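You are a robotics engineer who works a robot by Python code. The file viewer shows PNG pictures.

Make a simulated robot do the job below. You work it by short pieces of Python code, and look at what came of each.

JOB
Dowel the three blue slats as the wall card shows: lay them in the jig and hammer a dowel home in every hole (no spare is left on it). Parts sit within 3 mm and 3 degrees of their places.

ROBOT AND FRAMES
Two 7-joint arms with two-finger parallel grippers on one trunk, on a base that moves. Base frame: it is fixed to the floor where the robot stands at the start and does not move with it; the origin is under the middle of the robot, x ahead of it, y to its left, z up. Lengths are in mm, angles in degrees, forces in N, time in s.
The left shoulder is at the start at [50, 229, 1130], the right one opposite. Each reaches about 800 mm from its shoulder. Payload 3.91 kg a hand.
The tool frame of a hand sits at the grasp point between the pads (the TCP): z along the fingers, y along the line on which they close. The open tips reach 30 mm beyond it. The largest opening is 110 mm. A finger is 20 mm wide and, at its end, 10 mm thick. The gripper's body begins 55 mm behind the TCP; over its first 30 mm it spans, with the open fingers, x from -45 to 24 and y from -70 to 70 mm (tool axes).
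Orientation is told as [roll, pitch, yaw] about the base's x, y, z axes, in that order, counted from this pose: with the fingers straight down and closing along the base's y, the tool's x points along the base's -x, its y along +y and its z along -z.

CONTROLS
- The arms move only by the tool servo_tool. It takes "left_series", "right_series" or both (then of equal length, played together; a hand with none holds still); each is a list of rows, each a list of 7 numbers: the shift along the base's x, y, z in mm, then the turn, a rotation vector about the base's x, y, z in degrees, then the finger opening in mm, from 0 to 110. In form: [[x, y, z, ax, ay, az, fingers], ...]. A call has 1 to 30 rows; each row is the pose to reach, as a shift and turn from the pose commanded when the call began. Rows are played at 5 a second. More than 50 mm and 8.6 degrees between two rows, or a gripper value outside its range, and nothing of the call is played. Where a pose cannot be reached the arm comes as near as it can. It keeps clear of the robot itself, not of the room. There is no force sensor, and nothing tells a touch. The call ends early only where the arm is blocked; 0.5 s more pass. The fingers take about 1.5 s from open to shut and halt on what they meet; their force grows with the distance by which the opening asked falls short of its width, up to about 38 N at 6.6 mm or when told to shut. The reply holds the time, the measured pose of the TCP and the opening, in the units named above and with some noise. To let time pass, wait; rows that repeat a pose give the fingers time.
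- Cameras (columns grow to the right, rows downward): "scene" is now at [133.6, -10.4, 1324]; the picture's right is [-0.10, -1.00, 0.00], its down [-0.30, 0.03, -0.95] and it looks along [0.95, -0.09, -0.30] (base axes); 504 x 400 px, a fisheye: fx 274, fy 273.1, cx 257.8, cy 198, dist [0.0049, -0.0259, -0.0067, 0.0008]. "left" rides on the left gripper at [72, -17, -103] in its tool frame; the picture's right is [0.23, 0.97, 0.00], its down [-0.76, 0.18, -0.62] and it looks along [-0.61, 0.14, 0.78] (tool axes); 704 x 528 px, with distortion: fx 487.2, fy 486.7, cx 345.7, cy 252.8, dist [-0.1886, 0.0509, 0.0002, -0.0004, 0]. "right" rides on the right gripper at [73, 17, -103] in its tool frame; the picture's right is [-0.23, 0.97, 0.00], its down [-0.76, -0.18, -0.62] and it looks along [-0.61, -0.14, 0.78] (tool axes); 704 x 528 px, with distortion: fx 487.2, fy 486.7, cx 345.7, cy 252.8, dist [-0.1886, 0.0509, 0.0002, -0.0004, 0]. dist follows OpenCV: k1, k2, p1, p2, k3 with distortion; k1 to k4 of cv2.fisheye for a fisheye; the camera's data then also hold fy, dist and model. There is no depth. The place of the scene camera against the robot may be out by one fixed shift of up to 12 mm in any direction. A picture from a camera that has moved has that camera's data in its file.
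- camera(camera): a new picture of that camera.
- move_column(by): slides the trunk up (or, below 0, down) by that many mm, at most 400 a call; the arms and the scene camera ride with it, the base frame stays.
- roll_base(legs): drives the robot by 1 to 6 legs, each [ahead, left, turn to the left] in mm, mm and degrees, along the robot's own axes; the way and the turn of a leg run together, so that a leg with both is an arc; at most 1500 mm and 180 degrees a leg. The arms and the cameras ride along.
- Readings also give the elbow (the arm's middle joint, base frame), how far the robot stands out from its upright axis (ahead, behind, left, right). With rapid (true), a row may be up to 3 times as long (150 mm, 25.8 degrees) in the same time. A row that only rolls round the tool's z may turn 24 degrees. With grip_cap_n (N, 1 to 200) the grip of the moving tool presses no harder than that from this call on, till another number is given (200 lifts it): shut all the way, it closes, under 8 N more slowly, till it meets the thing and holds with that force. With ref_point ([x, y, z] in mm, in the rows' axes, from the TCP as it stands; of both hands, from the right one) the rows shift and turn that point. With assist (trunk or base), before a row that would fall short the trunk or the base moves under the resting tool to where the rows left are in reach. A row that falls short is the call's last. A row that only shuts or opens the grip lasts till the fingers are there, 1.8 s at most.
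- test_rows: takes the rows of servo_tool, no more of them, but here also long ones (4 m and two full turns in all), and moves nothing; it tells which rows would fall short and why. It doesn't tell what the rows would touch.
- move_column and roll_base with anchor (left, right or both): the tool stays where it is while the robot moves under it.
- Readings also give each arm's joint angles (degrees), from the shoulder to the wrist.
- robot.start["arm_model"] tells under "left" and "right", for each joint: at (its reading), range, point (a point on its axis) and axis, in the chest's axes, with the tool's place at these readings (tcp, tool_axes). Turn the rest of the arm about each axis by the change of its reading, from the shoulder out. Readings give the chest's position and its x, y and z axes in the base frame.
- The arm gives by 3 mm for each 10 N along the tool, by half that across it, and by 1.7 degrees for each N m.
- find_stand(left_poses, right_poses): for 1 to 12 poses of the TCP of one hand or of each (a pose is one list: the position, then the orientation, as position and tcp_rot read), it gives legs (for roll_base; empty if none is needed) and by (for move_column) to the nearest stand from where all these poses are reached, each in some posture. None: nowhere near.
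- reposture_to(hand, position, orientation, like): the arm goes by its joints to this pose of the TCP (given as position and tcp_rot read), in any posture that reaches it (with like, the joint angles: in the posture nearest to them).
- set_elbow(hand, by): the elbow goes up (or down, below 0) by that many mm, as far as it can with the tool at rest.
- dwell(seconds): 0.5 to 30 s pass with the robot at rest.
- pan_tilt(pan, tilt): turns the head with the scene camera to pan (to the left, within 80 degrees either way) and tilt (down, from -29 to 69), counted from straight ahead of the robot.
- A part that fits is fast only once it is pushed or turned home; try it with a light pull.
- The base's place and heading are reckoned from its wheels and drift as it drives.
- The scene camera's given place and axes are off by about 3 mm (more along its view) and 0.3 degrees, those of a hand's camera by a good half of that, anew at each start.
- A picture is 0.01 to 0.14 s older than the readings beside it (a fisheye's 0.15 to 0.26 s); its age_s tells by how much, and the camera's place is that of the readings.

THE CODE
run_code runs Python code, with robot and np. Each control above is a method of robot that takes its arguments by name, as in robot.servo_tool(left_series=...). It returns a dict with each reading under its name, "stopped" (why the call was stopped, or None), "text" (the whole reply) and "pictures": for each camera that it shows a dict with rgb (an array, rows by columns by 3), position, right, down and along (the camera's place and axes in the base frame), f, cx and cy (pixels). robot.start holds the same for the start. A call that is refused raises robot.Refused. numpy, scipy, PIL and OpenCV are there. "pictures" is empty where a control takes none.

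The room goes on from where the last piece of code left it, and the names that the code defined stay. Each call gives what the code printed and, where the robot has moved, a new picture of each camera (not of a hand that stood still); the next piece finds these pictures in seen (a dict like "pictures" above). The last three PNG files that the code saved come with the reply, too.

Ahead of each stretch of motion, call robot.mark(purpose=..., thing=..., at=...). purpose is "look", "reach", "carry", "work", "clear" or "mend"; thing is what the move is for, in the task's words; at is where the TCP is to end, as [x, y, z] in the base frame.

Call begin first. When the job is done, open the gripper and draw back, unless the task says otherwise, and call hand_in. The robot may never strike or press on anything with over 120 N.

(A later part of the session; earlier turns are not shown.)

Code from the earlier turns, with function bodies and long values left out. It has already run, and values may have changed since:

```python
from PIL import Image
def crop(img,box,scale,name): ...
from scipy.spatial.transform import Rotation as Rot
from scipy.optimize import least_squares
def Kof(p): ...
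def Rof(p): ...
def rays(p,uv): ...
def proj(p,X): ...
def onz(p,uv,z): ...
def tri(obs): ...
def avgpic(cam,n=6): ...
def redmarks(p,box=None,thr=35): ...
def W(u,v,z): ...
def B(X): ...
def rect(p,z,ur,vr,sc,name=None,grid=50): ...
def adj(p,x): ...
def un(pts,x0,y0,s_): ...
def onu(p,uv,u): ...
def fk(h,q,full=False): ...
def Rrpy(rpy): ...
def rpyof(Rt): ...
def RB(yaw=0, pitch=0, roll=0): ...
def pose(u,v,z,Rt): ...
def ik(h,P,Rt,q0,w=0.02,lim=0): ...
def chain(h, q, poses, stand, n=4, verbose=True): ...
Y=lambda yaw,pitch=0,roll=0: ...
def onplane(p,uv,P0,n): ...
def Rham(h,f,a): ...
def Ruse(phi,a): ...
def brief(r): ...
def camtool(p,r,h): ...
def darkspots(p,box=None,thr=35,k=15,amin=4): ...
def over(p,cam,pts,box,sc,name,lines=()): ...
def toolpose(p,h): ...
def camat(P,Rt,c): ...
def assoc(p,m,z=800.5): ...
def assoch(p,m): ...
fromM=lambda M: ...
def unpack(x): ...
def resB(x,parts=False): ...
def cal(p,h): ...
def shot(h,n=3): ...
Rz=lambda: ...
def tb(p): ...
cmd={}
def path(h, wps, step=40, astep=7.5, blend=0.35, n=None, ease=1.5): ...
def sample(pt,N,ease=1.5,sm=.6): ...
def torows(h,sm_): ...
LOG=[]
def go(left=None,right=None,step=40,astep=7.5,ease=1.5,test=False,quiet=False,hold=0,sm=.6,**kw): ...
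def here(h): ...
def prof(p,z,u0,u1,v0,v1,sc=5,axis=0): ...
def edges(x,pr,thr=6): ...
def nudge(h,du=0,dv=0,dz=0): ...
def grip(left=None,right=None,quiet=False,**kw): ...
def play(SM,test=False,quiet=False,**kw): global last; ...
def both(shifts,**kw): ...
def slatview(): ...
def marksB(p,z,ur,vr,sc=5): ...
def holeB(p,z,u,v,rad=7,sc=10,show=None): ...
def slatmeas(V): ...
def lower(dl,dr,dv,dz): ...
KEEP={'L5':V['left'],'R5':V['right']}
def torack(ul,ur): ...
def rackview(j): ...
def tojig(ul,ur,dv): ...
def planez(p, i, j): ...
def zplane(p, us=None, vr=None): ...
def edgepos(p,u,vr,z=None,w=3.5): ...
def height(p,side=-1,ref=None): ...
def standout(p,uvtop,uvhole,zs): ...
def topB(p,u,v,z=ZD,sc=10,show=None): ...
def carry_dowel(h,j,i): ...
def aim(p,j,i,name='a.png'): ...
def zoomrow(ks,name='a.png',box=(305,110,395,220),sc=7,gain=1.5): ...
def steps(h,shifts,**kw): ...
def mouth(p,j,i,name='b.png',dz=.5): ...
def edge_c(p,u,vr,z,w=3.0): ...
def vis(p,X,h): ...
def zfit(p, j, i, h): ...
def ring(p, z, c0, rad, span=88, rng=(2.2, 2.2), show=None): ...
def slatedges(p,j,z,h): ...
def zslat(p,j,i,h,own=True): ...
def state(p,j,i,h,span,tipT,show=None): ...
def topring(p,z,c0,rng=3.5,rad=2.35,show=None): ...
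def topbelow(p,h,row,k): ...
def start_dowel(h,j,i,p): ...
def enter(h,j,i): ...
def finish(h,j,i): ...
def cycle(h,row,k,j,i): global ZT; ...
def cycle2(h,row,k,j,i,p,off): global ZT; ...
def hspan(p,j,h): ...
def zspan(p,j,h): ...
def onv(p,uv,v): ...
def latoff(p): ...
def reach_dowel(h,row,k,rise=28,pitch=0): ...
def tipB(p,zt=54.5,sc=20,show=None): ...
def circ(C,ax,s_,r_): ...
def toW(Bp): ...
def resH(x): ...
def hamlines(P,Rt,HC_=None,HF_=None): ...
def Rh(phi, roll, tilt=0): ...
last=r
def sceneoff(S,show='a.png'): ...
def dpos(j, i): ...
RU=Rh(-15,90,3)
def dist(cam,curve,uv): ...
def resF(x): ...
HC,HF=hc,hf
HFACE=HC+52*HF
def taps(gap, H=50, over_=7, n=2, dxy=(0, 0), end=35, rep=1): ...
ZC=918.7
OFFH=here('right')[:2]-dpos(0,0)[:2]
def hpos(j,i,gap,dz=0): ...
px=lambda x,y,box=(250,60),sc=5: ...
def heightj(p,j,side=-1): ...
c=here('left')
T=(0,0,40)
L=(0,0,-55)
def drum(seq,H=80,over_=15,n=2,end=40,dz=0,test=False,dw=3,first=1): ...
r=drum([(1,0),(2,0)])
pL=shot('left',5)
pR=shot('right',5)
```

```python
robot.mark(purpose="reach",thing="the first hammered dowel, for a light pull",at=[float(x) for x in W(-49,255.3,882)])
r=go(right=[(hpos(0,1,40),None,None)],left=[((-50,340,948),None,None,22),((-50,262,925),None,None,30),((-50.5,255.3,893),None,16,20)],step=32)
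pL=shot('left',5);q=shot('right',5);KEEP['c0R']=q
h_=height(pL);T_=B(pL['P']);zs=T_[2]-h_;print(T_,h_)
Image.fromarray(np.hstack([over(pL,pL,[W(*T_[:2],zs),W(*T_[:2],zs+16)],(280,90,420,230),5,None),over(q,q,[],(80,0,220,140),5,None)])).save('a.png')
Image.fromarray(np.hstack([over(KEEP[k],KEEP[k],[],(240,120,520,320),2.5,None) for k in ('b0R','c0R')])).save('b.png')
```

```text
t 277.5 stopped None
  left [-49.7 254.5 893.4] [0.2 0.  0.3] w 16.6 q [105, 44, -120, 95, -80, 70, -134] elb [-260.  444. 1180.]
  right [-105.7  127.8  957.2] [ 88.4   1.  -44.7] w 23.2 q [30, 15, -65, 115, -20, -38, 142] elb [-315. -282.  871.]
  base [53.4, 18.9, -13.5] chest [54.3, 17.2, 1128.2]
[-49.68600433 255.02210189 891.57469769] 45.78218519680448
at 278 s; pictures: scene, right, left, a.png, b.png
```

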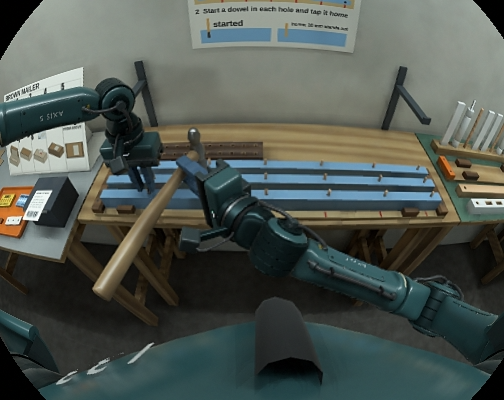

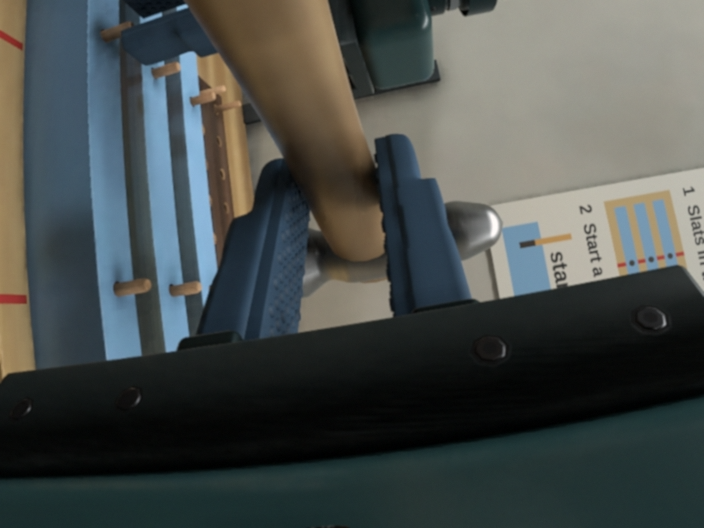

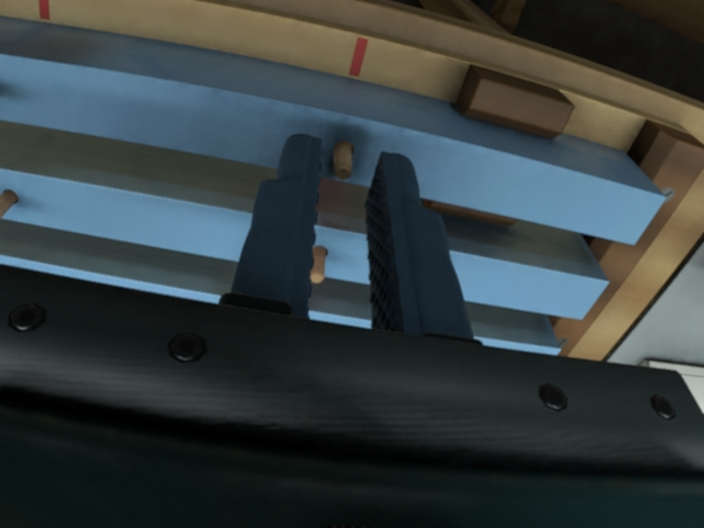

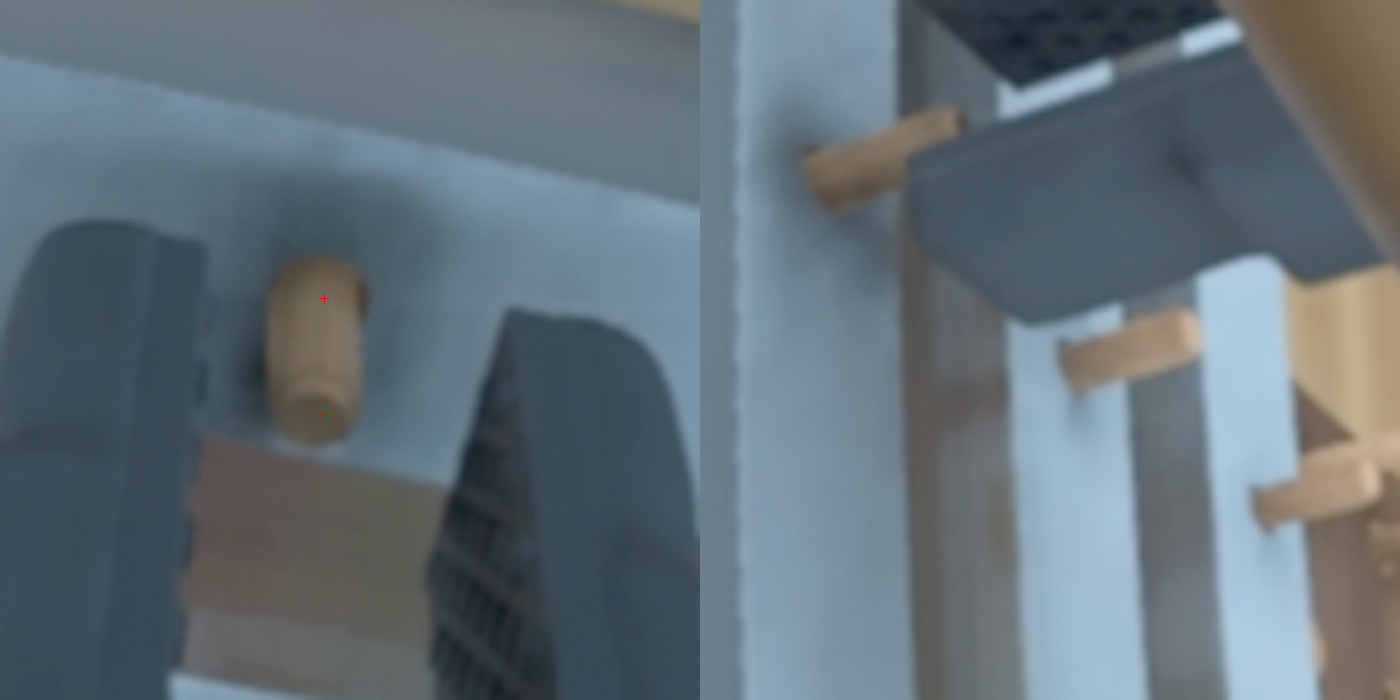

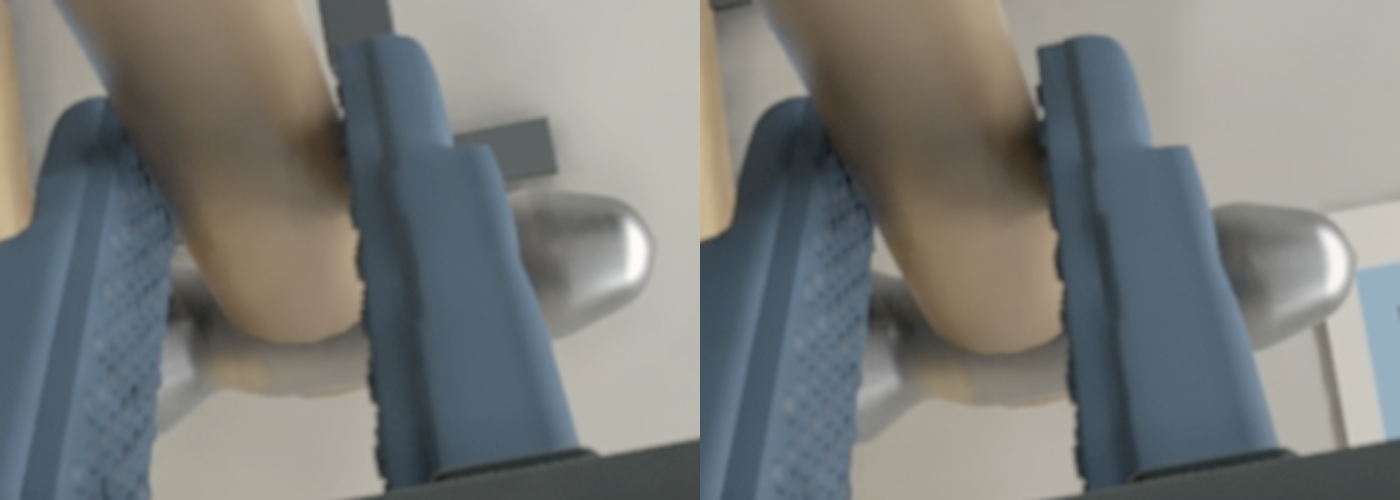

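```python
r=go(left=[(nudge('left',0,-.4,-(h_-35.8)),None,12)],step=9,quiet=True)
p0=shot('left',5);q0=shot('right')
robot.mark(purpose="work",thing="very light pull on the hammered dowel",at=[float(x) for x in W(*nudge('left',0,0,1.3))])
r=grip(left=4,quiet=True)
p1=shot('left',5);q1=shot('right')
r=steps('left',[(0,0,1.3)]);brief(r)
p2=shot('left',5);q2=shot('right');print([np.round([height(p),height(p,1)],2) for p in (p0,p1,p2)])
Image.fromarray(np.vstack([np.hstack([over(p,p,[],(315,130,385,210),7,None) for p in (p0,p1,p2)]),np.hstack([over(q,q,[],(85,0,155,80),7,None) for q in (q0,q1,q2)])])).save('a.png')
```

```text
t 279.5 stopped None
  left [-50.4 253.1 887.2] [0.2 0.  0.3] w 5.0 q [104, 44, -120, 95, -81, 70, -134] elb [-260.  438. 1178.]
  right [-105.4  127.8  957.1] [ 88.3   1.  -44.7] w 23.2 q [30, 15, -65, 115, -20, -38, 142] elb [-315. -282.  871.]
  base [53.4, 18.9, -13.5] chest [54.3, 17.2, 1128.2]
[array([36.6 , 34.84]), array([36.52, 29.96]), array([38.28, 31.8 ])]
at 280 s; pictures: scene, left, a.png
```

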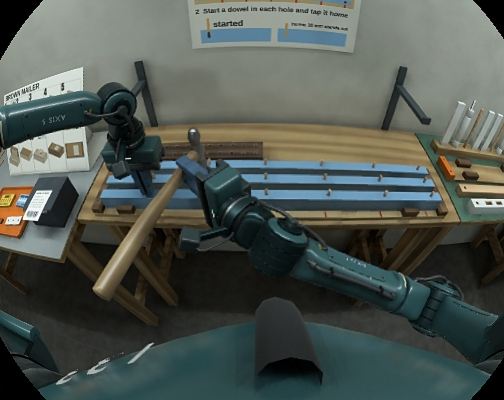

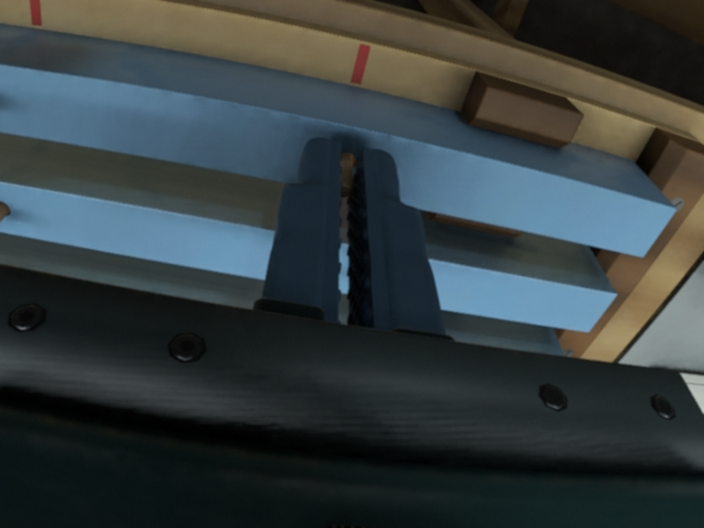

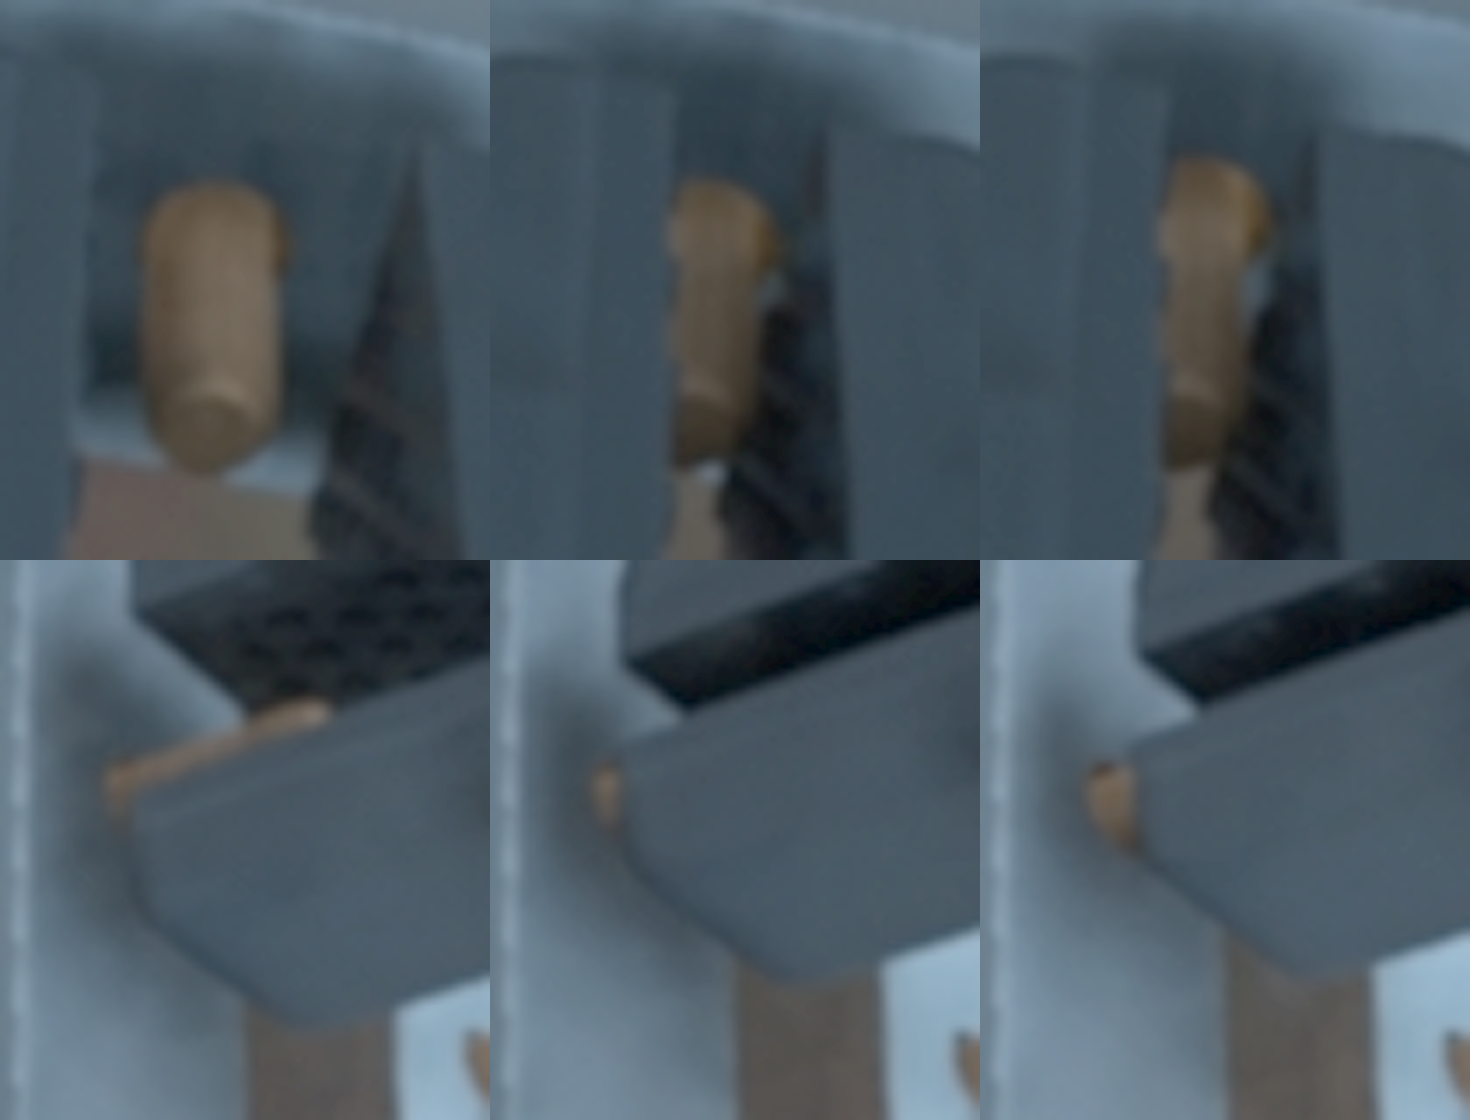

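```python
print(last.keys(),{k:(v.get('age_s'),) for k,v in last['pictures'].items()})
print(B(KEEP['b2R']['P']),B(KEEP['Rh20']['P']))
print(robot.start.keys());print(robot.start['text'][:1500])
ts=[float(l.split('time_s:')[1].split()[0]) for l in LOG];print(len(ts),ts[-30:])
```

```text
dict_keys(['stopped', 'text', 'time_s', 'left_position', 'left_tcp_rot', 'left_width', 'left_joint angles', 'left_elbow', 'right_position', 'right_tcp_rot', 'right_width', 'right_joint angles', 'right_elbow', "left joints allow a turn about the tool's z of", 'trunk travel left (down, up)', 'robot x, y, heading', 'stands out', 'chest position', 'chest axes', 'head pan, tilt', 'pictures']) {}
[-21.66387108 251.82771363 955.58457176] [-17.44357828 256.10904977 957.38075527]
dict_keys(['stopped', 'text', 'time_s', 'left_position', 'left_tcp_rot', 'left_width', 'left_joint angles', 'left_elbow', 'right_position', 'right_tcp_rot', 'right_width', 'right_joint angles', 'right_elbow', 'trunk travel left (down, up)', 'robot x, y, heading', 'stands out', 'chest position', 'chest axes', 'head pan, tilt', 'pictures', 'arm_model'])
time_s: 0.0
left_position: [502.2, 203.5, 1187.9]
left_tcp_rot: [0.0, -0.1, 0.0]
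left_width: 110.0
left_joint angles: [114.5, 32.4, -82.7, 72.3, -75.3, 115.2, -135.5]
left_elbow: [295.4, 376.1, 1243.3]
right_position: [354.3, -219.6, 1251.6]
right_tcp_rot: [0.1, 0.0, -0.1]
right_width: 109.9
right_joint angles: [-13.3, 143.4, 45.7, 96.8, 144.7, -99.2, 40.5]
right_elbow: [123.3, -402.1, 1374.8]
trunk travel left (down, up): [-350.0, 153.0]
robot x, y, heading: [-0.9, 2.6, -0.2]
stands out: [551.0, 295.0, 445.0, 477.0]
chest position: [-0.2, 0.6, 1130.8]
chest axes: [[1.0, 0.0, 0.0], [0.0, 1.0, 0.0], [0.0, 0.0, 1.0]]
head pan, tilt: [-5.7, 17.7]
180 [227.7, 229.1, 229.6, 231.2, 240.8, 243.2, 244.7, 247.4, 251.5, 253.2, 254.4, 255.0, 256.0, 257.1, 258.2, 259.3, 259.9, 261.6, 262.7, 263.0, 263.4, 264.0, 265.9, 267.4, 270.6, 275.4, 277.5, 278.4, 279.0, 279.5]
at 280 s; pictures: none, as the robot has not moved
```

```python
import re,json
def parse(t):
    d={}
    for l in t.split('\n'):
        if ': ' in l:
            k,v=l.split(': ',1)
            try: d[k]=json.loads(v)
            except: d[k]=v
    return d
for l in LOG[-22:]:
    d=parse(l)
    P,Rt=fk('right',np.array(d['right_joint angles']));A=np.array(d['chest axes']).T
    Pb=np.array(d['chest position'])+A@P;Rb=A@Rt
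    print(d['time_s'],np.round(B(d['right_position']),1),'fk-read',np.round(B(Pb)-B(d['right_position']),1),np.round(np.degrees(Rot.from_matrix(Rb@Rrpy(d['right_tcp_rot']).T).as_rotvec()),2),np.round(d['right_joint angles'],1).tolist(),d['chest position'],d['chest axes'][2])
```

```text
251.5 [-14.6 256.  955.6] fk-read [-0.8 -0.6  0.5] [-0.02 -0.06 -0.02] [41.5, -9.8, -62.3, 76.3, -23.4, -26.2, 144.8] [54.4, 17.2, 1128.4] [0.0004, 0.0001, 1.0]
253.2 [-104.3  128.5  956.3] fk-read [-0.3  0.7  0.5] [ 0.02 -0.06 -0.04] [30.1, 14.7, -64.4, 114.4, -20.2, -37.5, 141.6] [54.4, 17.1, 1127.7] [0.0004, 0.0, 1.0]
254.4 [-103.9  128.7  956.4] fk-read [-0.1  0.4  0.4] [-0.07 -0.1  -0.1 ] [30.2, 14.7, -64.4, 114.3, -20.2, -37.5, 141.6] [54.3, 17.2, 1127.7] [0.0004, 0.0, 1.0]
255.0 [-103.9  128.8  956.4] fk-read [-0.1  0.4  0.4] [-0.07 -0.1  -0.1 ] [30.2, 14.7, -64.4, 114.3, -20.2, -37.5, 141.6] [54.3, 17.2, 1127.7] [0.0003, 0.0, 1.0]
256.0 [-103.9  128.7  956.3] fk-read [-0.1  0.5  0.5] [-0.07 -0.1   0.1 ] [30.2, 14.7, -64.4, 114.3, -20.2, -37.5, 141.6] [54.4, 17.2, 1127.7] [0.0004, 0.0001, 1.0]
257.1 [-104.   128.6  956.3] fk-read [-0.   0.5  0.5] [ 0.02 -0.05 -0.  ] [30.2, 14.7, -64.4, 114.3, -20.2, -37.5, 141.6] [54.3, 17.2, 1127.7] [0.0003, 0.0, 1.0]
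258.2 [-103.9  128.7  956.3] fk-read [-0.   0.5  0.4] [ 0.02 -0.04 -0.  ] [30.2, 14.7, -64.4, 114.3, -20.2, -37.5, 141.6] [54.4, 17.2, 1127.7] [0.0004, 0.0, 1.0]
259.3 [-104.   129.3  956.8] fk-read [ 0.   0.5 -0.5] [-0.05 -0.    0.07] [29.7, 14.7, -64.4, 113.9, -20.7, -36.9, 141.8] [54.7, 17.4, 1131.3] [0.0004, 0.0, 1.0]
259.9 [-104.1  129.1  957.1] fk-read [-0.   0.6 -0.7] [ 0.13  0.1  -0.04] [29.7, 14.7, -64.4, 113.9, -20.7, -36.9, 141.8] [54.6, 17.4, 1131.3] [0.0004, 0.0, 1.0]
261.6 [-104.1  129.2  957.2] fk-read [ 0.   0.5 -0.8] [ 0.13  0.1  -0.04] [29.7, 14.7, -64.4, 113.9, -20.7, -36.9, 141.8] [54.6, 17.4, 1131.3] [0.0004, 0.0, 1.0]
262.7 [-104.1  129.1  957.1] fk-read [-0.   0.6 -0.7] [ 0.13  0.1  -0.04] [29.7, 14.7, -64.4, 113.9, -20.7, -36.9, 141.8] [54.6, 17.4, 1131.3] [0.0004, 0.0, 1.0]
263.0 [-104.1  129.1  957.1] fk-read [ 0.   0.6 -0.7] [ 0.13  0.09 -0.04] [29.7, 14.7, -64.4, 113.9, -20.7, -36.9, 141.8] [54.6, 17.4, 1131.3] [0.0003, 0.0, 1.0]
263.4 [-104.1  129.1  957.1] fk-read [ 0.   0.5 -0.7] [0.18 0.01 0.06] [29.7, 14.7, -64.4, 113.9, -20.7, -36.9, 141.8] [54.6, 17.3, 1131.3] [0.0003, 0.0, 1.0]
264.0 [-104.1  129.1  957.1] fk-read [ 0.1  0.6 -0.7] [0.04 0.05 0.07] [29.7, 14.7, -64.4, 113.9, -20.7, -36.9, 141.8] [54.7, 17.4, 1131.3] [0.0004, 0.0, 1.0]
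265.9 [-104.1  129.   957.1] fk-read [-0.2 -0.5 -1. ] [0.15 0.2  0.06] [30.0, 14.7, -64.4, 114.2, -20.3, -37.3, 141.7] [54.2, 16.4, 1128.4] [0.0003, 0.0, 1.0]
267.4 [-104.1  253.6  957.6] fk-read [ 0.1 -0.9  0. ] [0.07 0.13 0.05] [32.2, -7.8, -67.4, 92.9, -29.1, -37.9, 143.1] [54.0, 15.9, 1127.7] [0.0004, 0.0001, 1.0]
270.6 [-108.3  255.8  911.8] fk-read [ 0.4 -1.5 -1.3] [-0.07  0.04 -0.13] [24.9, -8.1, -65.7, 86.6, -43.7, -27.7, 149.9] [53.2, 16.6, 1128.5] [-0.0011, -0.0003, 1.0]
275.4 [-20.9 251.4 954.4] fk-read [-0.3  1.6  0.7] [0.05 0.1  0.02] [41.0, -9.0, -63.0, 78.0, -23.6, -27.3, 145.2] [54.5, 17.5, 1129.2] [0.0007, 0.0001, 1.0]
277.5 [-105.7  127.8  957.2] fk-read [ 0.7 -0.3  0. ] [-0.12  0.06 -0.12] [30.5, 15.2, -64.8, 114.7, -20.4, -37.8, 142.4] [54.3, 17.2, 1128.2] [0.0003, 0.0001, 1.0]
278.4 [-105.3  127.7  957. ] fk-read [0.4 0.4 0.2] [0.11 0.16 0.05] [30.5, 15.1, -64.8, 114.6, -20.4, -37.7, 142.3] [54.4, 17.1, 1128.2] [0.0004, 0.0, 1.0]
279.0 [-105.3  127.8  957.1] fk-read [0.3 0.4 0.2] [-0.01 -0.04 -0.05] [30.5, 15.1, -64.8, 114.6, -20.4, -37.7, 142.3] [54.3, 17.2, 1128.2] [0.0003, 0.0, 1.0]
279.5 [-105.4  127.8  957.1] fk-read [0.4 0.4 0.2] [-0.1  -0.09 -0.05] [30.5, 15.1, -64.8, 114.6, -20.4, -37.7, 142.3] [54.3, 17.2, 1128.2] [0.0003, 0.0, 1.0]
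at 280 s; pictures: none, as the robot has not moved
```

```python
def Jof(h,q,P=None):
    p,R_,pts,ax=fk(h,q,True);p=p if P is None else P
    return np.r_[np.cross(ax,(p-pts)/1000).T,ax.T],R_,p,pts
q0R=np.array(robot.start['right_joint angles']);q0L=np.array(robot.start['left_joint angles'])
qp=np.array([24.9,-8.1,-65.7,86.6,-43.7,-27.7,149.9])
J,R_,p,pts=Jof('right',qp);print(np.round(np.linalg.norm(pts-p,axis=1)))
A=Rot.from_euler('z',np.radians(-13.6)).as_matrix()
face=p+R_@HFACE;Jf=Jof('right',qp,face)[0][:3]
d_meas=parse(LOG[-6]);print(d_meas['time_s'])
dP=A.T@(np.array(d_meas['right_position'])-W(-105.69+.8,252.8+.5,903.7-1.0));dR=A.T@Rot.from_matrix(Rrpy(d_meas['right_tcp_rot'])@Rrpy(parse(LOG[-7])['right_tcp_rot']).T).as_rotvec()
print(dP,np.degrees(dR))
for nm,(hh,qq) in {'startR':('right',q0R),'startL':('left',q0L),'work':('left',np.array([105,44,-121,95,-81,69,-134.]))}.items():
  for pat in ([0,0,1,1,2,2,3],[0,0,1,1,2,2,2],[0,0,0,1,2,2,3]):
    J0,R0_,_,_=Jof(hh,qq)
    def res(x):
        c=np.exp(-x[:4])[pat];F=x[4:]
        C=J0@np.diag(c)@J0.T;Ct=R0_.T@C[:3,:3]@R0_*1000;Cr=R0_.T@C[3:,3:]@R0_*57.3
        d=J@(c*(Jf.T@F))
        return np.r_[np.log(Ct[2,2]/.3)/.15,np.log((Ct[0,0]+Ct[1,1])/2/.15)/.25,np.log(Cr[2,2]/1.7)/.6,(d[:3]*1000-dP)/1.2,np.degrees(d[3:]-dR)/.25,(x[:3]-x[1:4]-.6)/1.]
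    f=least_squares(res,[7.5,7,6,4,0,0,40]);print(nm,pat,np.round(np.exp(f.x[:4])),np.round(f.x[4:]),np.round(f.fun,1).tolist())
```

```text
[598. 643. 587. 480. 383. 190. 135.]
270.6
[-3.31773996  2.53295724  9.1       ] [ 0.61275847 -2.48079762  0.49799722]
startR [0, 0, 1, 1, 2, 2, 3] [669. 686. 324.  45.] [-36. -34.  24.] [-0.7, 1.3, -0.4, -0.3, -0.2, 2.0, -2.2, 2.5, -0.4, -0.6, 0.1, 1.4]
startR [0, 0, 1, 1, 2, 2, 2] [ 569. 1023.  156.   86.] [-52. -49.  32.] [-1.2, 3.0, -2.3, -0.4, -0.1, 2.1, -1.1, 2.5, -1.1, -1.2, 1.3, -0.0]
startR [0, 0, 0, 1, 2, 2, 3] [669. 695. 326.  45.] [-36. -34.  25.] [-0.7, 1.3, -0.4, -0.3, -0.2, 2.0, -2.2, 2.4, -0.4, -0.6, 0.2, 1.4]
startL [0, 0, 1, 1, 2, 2, 3] [1164.  829.  306.   50.] [-33. -30.  27.] [-0.9, 1.6, -0.5, -0.1, -0.0, 1.9, -2.1, 2.3, -0.1, -0.3, 0.4, 1.2]
startL [0, 0, 1, 1, 2, 2, 2] [1045. 1307.  173.   95.] [-55. -49.  37.] [-1.2, 2.8, -2.1, -0.2, 0.0, 1.9, -1.3, 2.1, -0.5, -0.8, 1.4, 0.0]
startL [0, 0, 0, 1, 2, 2, 3] [1029. 1082.  334.   62.] [-45. -40.  33.] [-0.7, 1.5, -0.8, -0.2, 0.2, 1.8, -2.2, 2.2, -0.2, -0.7, 0.6, 1.1]
work [0, 0, 1, 1, 2, 2, 3] [1035. 1272.  431.   71.] [-56. -51.  39.] [-1.1, 2.2, -1.0, -0.2, 0.2, 1.8, -2.3, 2.3, -0.3, -0.8, 0.5, 1.2]
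work [0, 0, 1, 1, 2, 2, 2] [ 980. 1743.  202.  111.] [-72. -64.  46.] [-1.3, 3.2, -2.4, -0.3, 0.2, 1.8, -1.5, 2.0, -0.7, -1.2, 1.6, 0.0]
work [0, 0, 0, 1, 2, 2, 3] [1084. 1414.  440.   78.] [-58. -53.  42.] [-1.0, 2.1, -1.2, -0.2, 0.3, 1.8, -2.4, 2.2, -0.2, -0.9, 0.6, 1.1]
at 280 s; pictures: none, as the robot has not moved
```

```python
def simblow(rows,k=3.2,ts=.1,tf=0.05,m=2.5,ks=12,dt=2e-4):
    k*=1e3;ks*=1e3;c=k*ts;cs=.3*2*np.sqrt(ks*m)
    T=np.arange(0,(len(rows)+2)*.2,dt);a=np.interp(T,np.arange(len(rows))*.2,np.array(rows)/1e3)
    x=a[0];v=0;af=a[0];F=[];vc=None
    for ai in a:
        af+=(ai-af)*dt/max(tf,dt)
        f=max(0,-ks*x-cs*v*min(1,-x/5e-4)) if x<0 else 0
        if x<0 and vc is None: vc=-v
        v+=(k*(af-x)-c*v+f)/m*dt;x+=v*dt;F.append(f)
    return (vc or 0),max(F)
SCN=[(.04,0.),(.04,.1),(.07,0.),(.07,.07),(.1,0.),(.1,.05),(.15,0.)]
for nm,rows in {'old10':[70,-10,-10,70],'A15':[80,-15,-15,-15,80],'B24':[40,-24,-24,-24,40],'B24x2':[40,-24,-24,40],'C22':[60,-22,-22,-22,60],'C22x2':[60,-22,-22,60],'D':[60,-28,-20,60],'E':[50,-30,-30,50]}.items():
    print(nm,[ '%.2f/%d'%simblow(rows,3.2,ts,tf) for ts,tf in SCN],'| hard',[ '%d'%simblow(rows,4.8,ts,tf,3.5,20)[1] for ts,tf in SCN])
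```

```text
old10 ['0.35/47', '0.10/15', '0.18/27', '0.12/21', '0.11/25', '0.10/21', '0.00/0'] | hard ['73', '24', '41', '32', '38', '33', '0']
A15 ['0.46/64', '0.15/35', '0.26/40', '0.17/37', '0.16/37', '0.15/37', '0.10/37'] | hard ['99', '55', '62', '57', '58', '58', '58']
B24 ['0.33/62', '0.23/59', '0.31/62', '0.23/60', '0.26/60', '0.21/60', '0.17/60'] | hard ['94', '90', '95', '92', '92', '92', '92']
B24x2 ['0.33/62', '0.23/51', '0.31/62', '0.23/57', '0.26/60', '0.21/59', '0.17/59'] | hard ['94', '79', '95', '87', '92', '91', '92']
C22 ['0.41/70', '0.23/53', '0.36/58', '0.23/55', '0.24/55', '0.21/55', '0.15/55'] | hard ['107', '82', '89', '84', '85', '85', '85']
C22x2 ['0.41/70', '0.23/44', '0.36/58', '0.23/51', '0.24/55', '0.21/54', '0.15/53'] | hard ['107', '68', '89', '78', '85', '83', '82']
D ['0.45/78', '0.27/46', '0.42/71', '0.27/53', '0.29/61', '0.24/56', '0.17/52'] | hard ['119', '71', '110', '82', '94', '87', '81']
E ['0.41/77', '0.29/64', '0.38/77', '0.29/71', '0.32/75', '0.26/74', '0.21/74'] | hard ['118', '99', '118', '109', '116', '114', '115']
at 280 s; pictures: none, as the robot has not moved
```

```python
RU2=Rh(-15,90,7)
FACE0=np.r_[OFFH,ZC-862.5]+RU@HFACE   # face against dowel top, as found by touch
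OFF2=FACE0-RU2@HFACE;print(FACE0,OFF2,RU2@HF)
def hpos(j,i,gap,dz=0): return dpos(j,i)+OFF2+[0,0,gap+dz]
def drum(seq,H=45,over_=24,n=2,end=None,dz=0,test=False,dw=2,first=0):
    P=here('right');rows=[]
    for k,(j,i) in enumerate(seq):
        T=hpos(j,i,H,dz);L=hpos(j,i,-over_,dz);m=max(1,int(np.ceil(np.linalg.norm((T-P)[:2])/47)))
        if np.linalg.norm(T-P)>2: rows+=[P+(T-P)*(a+1)/m for a in range(m)]+([T] if m>1 else [])
        for b in range(n):
            rows+=[L]*dw
            if b<n-1: rows+=[T,T]
        P=T;rows+=[P]
    rows+=[P]
    SM={'right':[(W(*r_),cmd['right'][1],cmd['right'][2]) for r_ in rows]}
    if test: print(len(rows));return rows
    assert len(rows)<=30
    return play(SM,False,False,rapid=True)
robot.mark(purpose="clear",thing="the front slat's first dowel",at=[float(x) for x in W(-50.3,372,950)])
r=grip(left=16,quiet=True)
c=here('left')
r=go(left=[((c[0],c[1],905),None,None,14),((c[0],300,935),None,None),((-50.3,372,950),None,18)],step=32,quiet=True)
robot.mark(purpose="work",thing="hammer the front slat's first dowel home",at=[float(x) for x in W(*hpos(0,0,45))])
r=go(right=[(hpos(0,0,45),RU2,None)],step=40,quiet=True)
KEEP['d0R']=shot('right',4);KEEP['d0L']=shot('left',4)
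r=drum([(0,0)],n=3)
KEEP['d1R']=shot('right',4);KEEP['d1L']=shot('left',4)
Image.fromarray(np.hstack([over(KEEP[k],KEEP[k],[],(160,0,520,320),2,None) for k in ('d0R','d1R')])).save('b.png')
Image.fromarray(np.hstack([over(KEEP[k],KEEP[k],[],(0,0,140,180),5,None) for k in ('d0L','d1L')])).save('a.png')
```

```text
[ 2.01311918 -1.88017692  1.96805682] [-54.40744069  -0.52031077  61.09578128] [-0.05217198 -0.09557763 -0.99466001]
t 286.7 stopped None
  left [-48.4 374.2 950.8] [-0.1 -0.1  0.2] w 18.1 q [114, 57, -121, 90, -77, 79, -152] elb [-319.  490. 1193.]
  right [-101.4  255.7  967.4] [ 83.7   1.6 -44.6] w 23.2 q [37, -8, -68, 94, -20, -44, 140] elb [-292. -155.  888.]
  base [53.4, 18.9, -13.5] chest [54.7, 17.2, 1128.5]
at 287 s; pictures: scene, right, left, b.png, a.png
```

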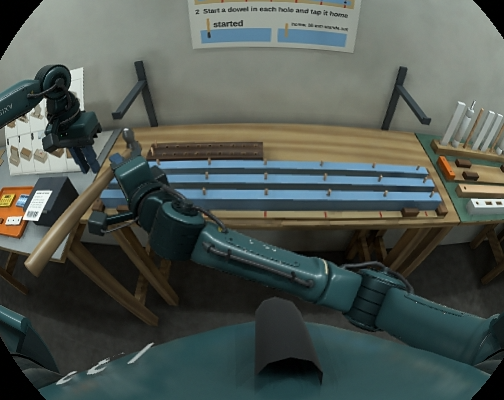

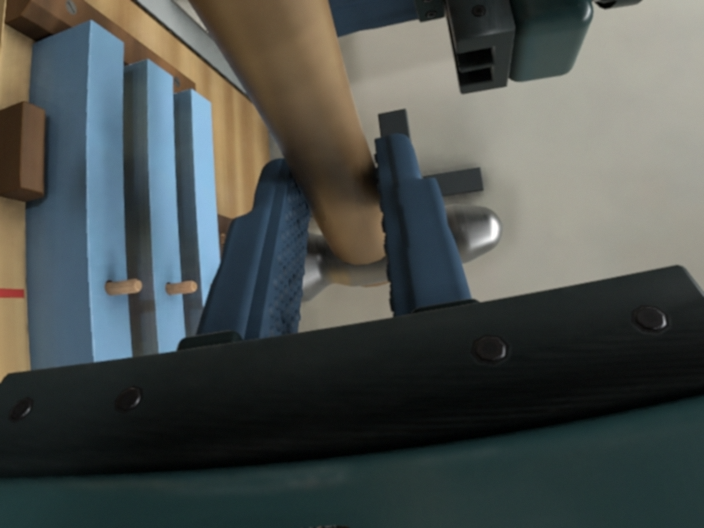

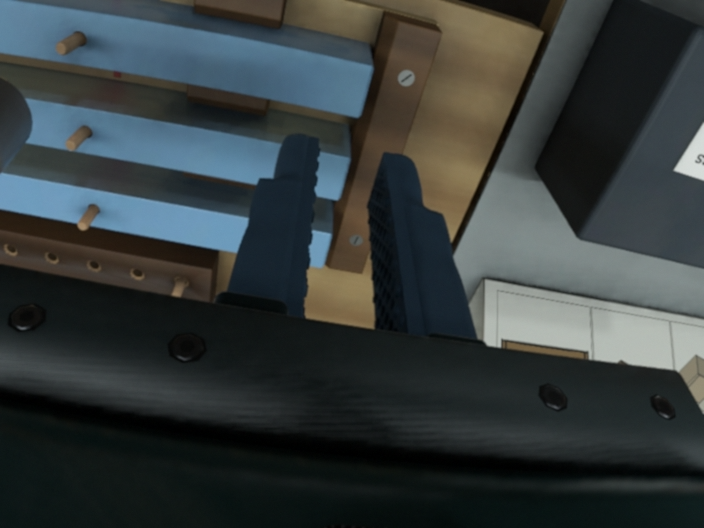

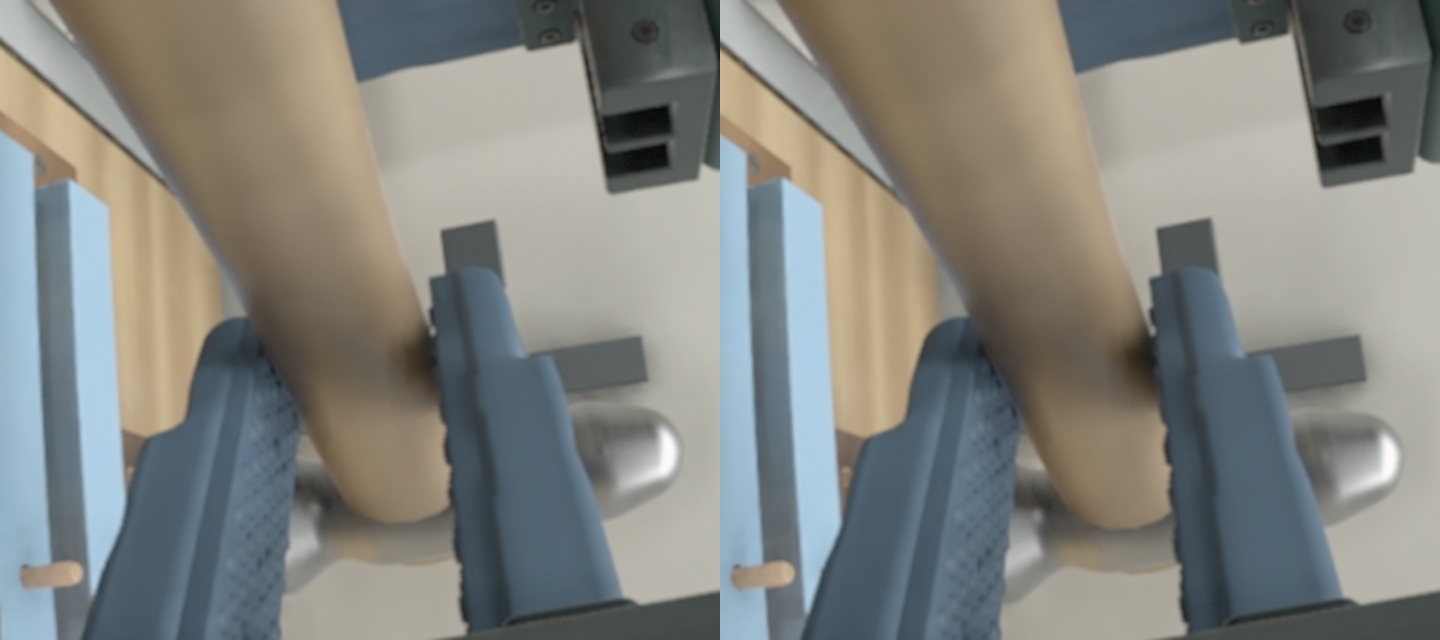

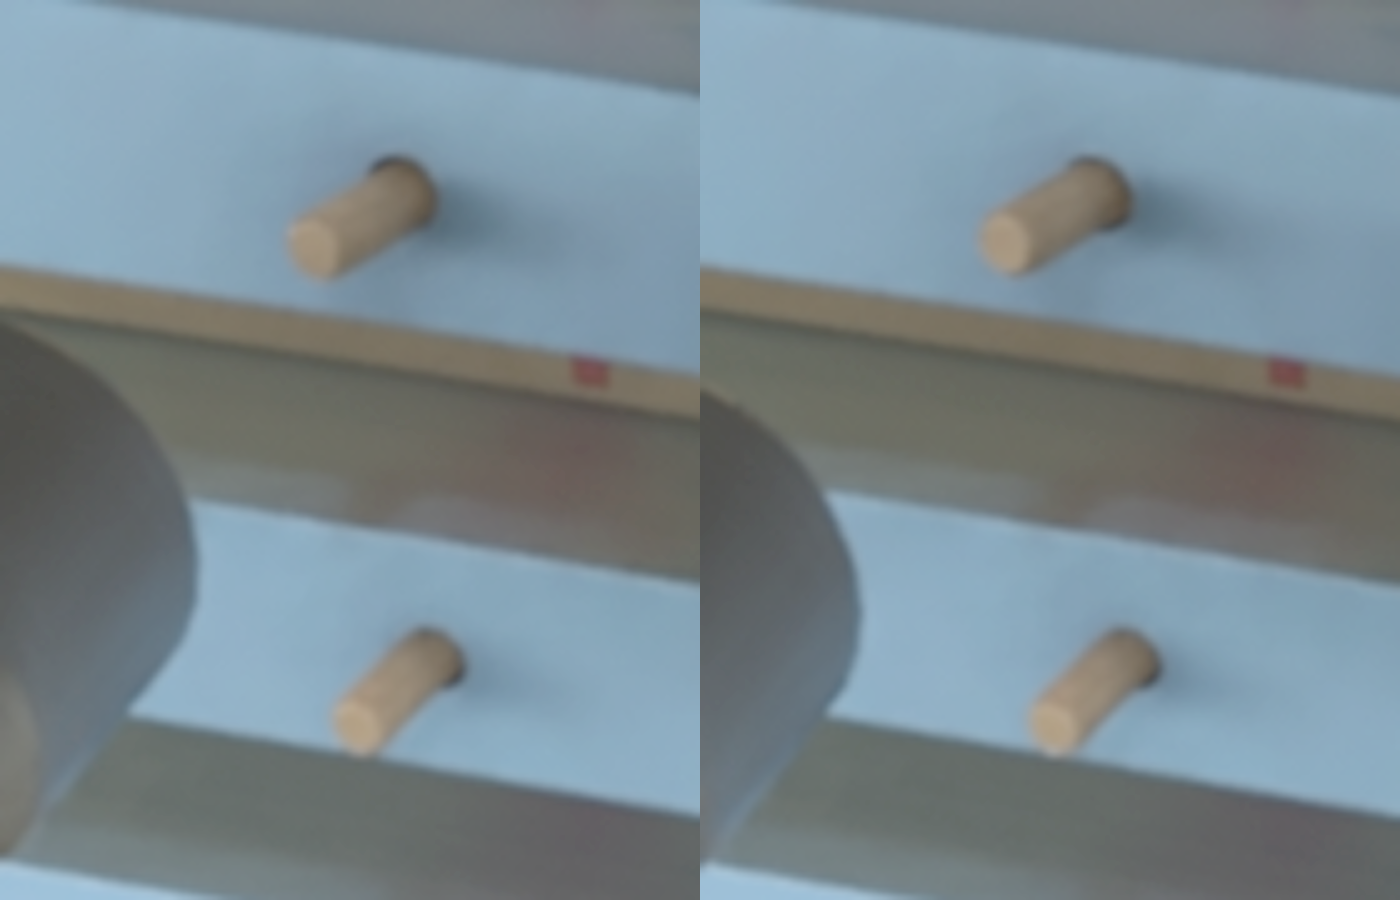

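```python
robot.mark(purpose="work",thing="hammer the first dowels of the middle and back slats home",at=[float(x) for x in W(*hpos(2,0,45))])
r=drum([(1,0),(2,0)],n=2)
KEEP['d2R']=shot('right',4);KEEP['d2L']=shot('left',6)
Image.fromarray(np.hstack([over(KEEP[k],KEEP[k],[],(160,0,520,320),2,None) for k in ('d1R','d2R')])).save('b.png')
Image.fromarray(np.hstack([over(KEEP[k],KEEP[k],[],(50,110,120,240),8,None) for k in ('d1L','d2L')])).save('a.png')
```

```text
t 290.5 stopped None
  left [-48.2 374.2 950.6] [-0.1 -0.1  0.2] w 18.1 q [114, 57, -121, 90, -77, 79, -152] elb [-319.  490. 1193.]
  right [-11.5 255.7 967.2] [ 83.7   1.6 -44.6] w 23.4 q [47, -9, -65, 78, -12, -32, 141] elb [-254. -153.  926.]
  base [53.4, 18.9, -13.5] chest [55.0, 17.2, 1128.8]
at 291 s; pictures: scene, right, b.png, a.png
```

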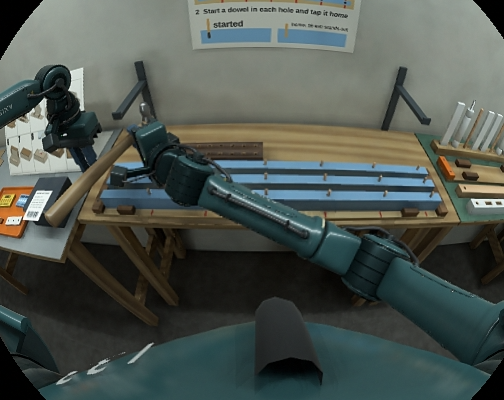

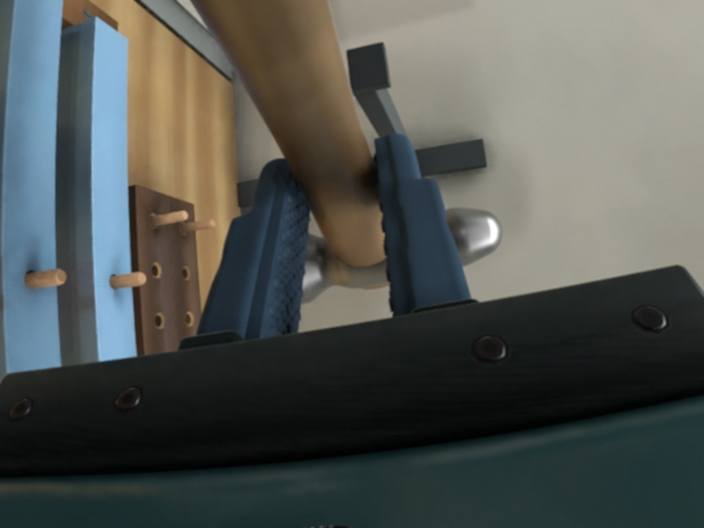

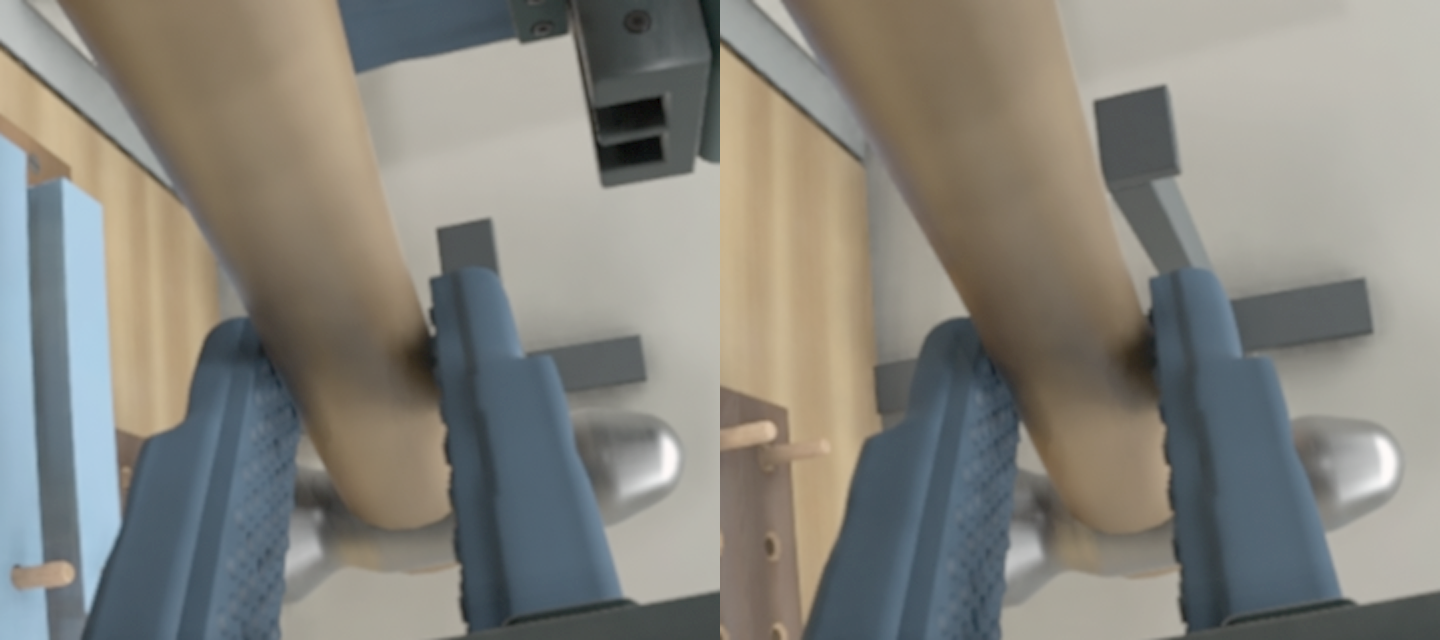

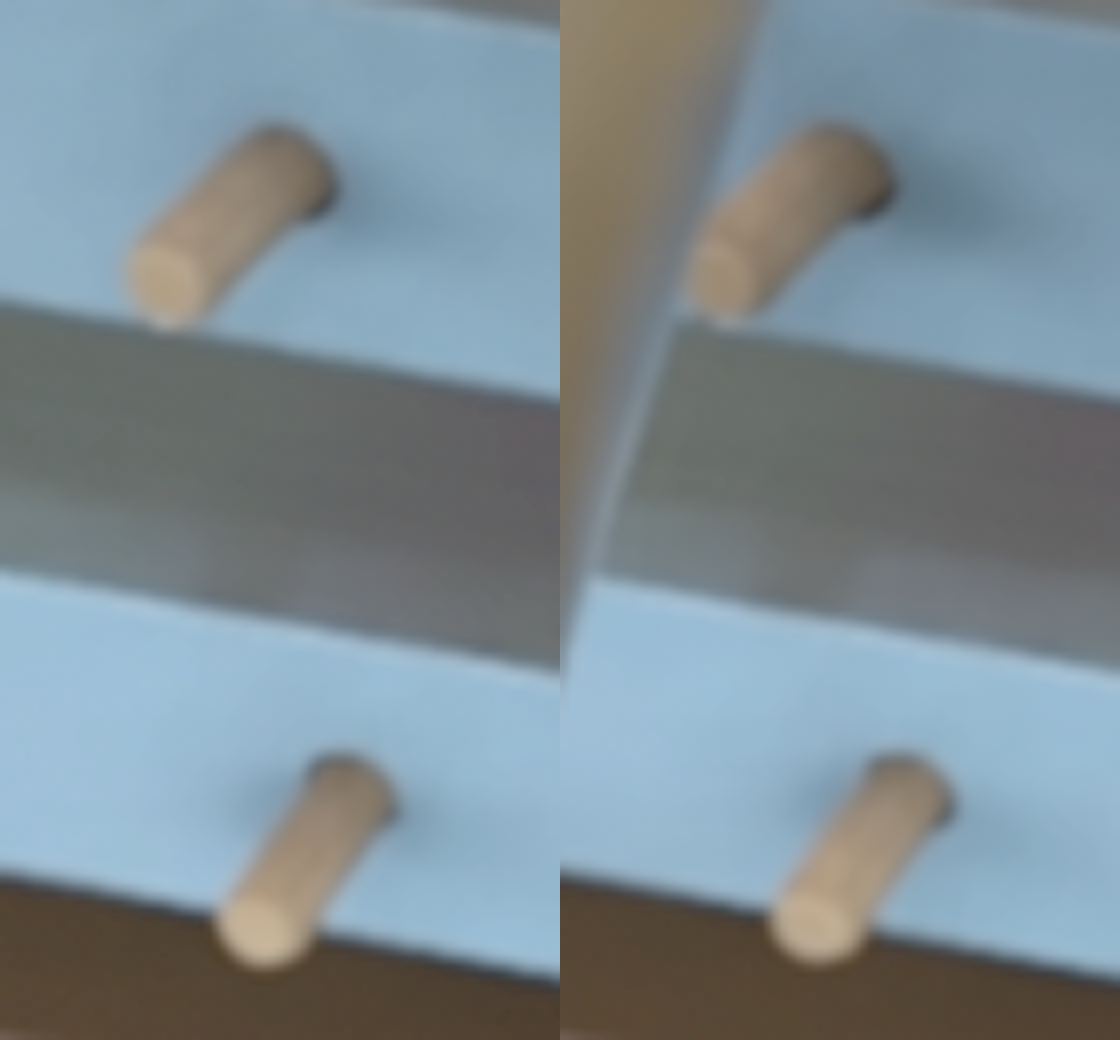

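```python
robot.mark(purpose="reach",thing="the first hammered dowel, for a light pull",at=[float(x) for x in W(-50.3,255.2,882)])
r=go(right=[(hpos(0,1,45),None,None)],left=[((-50,340,948),None,None,20),((-50,262,925),None,None,30),((-50.5,255.3,895),None,16,20),((-50.5,255.3,883),None,13,12)],step=32)
p0=shot('left',5);q0=shot('right',5);KEEP['e0R']=q0
h_=height(p0);T_=B(p0['P']);zs=T_[2]-h_;print(T_,h_,latoff(p0))
Image.fromarray(np.hstack([over(p0,p0,[W(*T_[:2],zs),W(*T_[:2],zs+16)],(280,90,420,230),5,None),over(q0,q0,[],(80,0,220,140),5,None)])).save('a.png')
```

```text
t 292.8 stopped None
  left [-50.4 255.9 882.6] [0.3 0.2 0.4] w 12.8 q [104, 44, -121, 95, -81, 69, -134] elb [-261.  444. 1178.]
  right [-103.6  131.9  967.6] [ 83.7   1.6 -44.6] w 23.4 q [36, 15, -66, 116, -12, -44, 140] elb [-296. -278.  882.]
  base [53.4, 18.9, -13.5] chest [54.7, 17.2, 1128.8]
[-49.66162965 255.82037705 882.70195955] 35.894473415474295 (array([ 0.        , -1.28382186]), np.float64(5.4999999999999805))
at 293 s; pictures: scene, right, left, a.png
```

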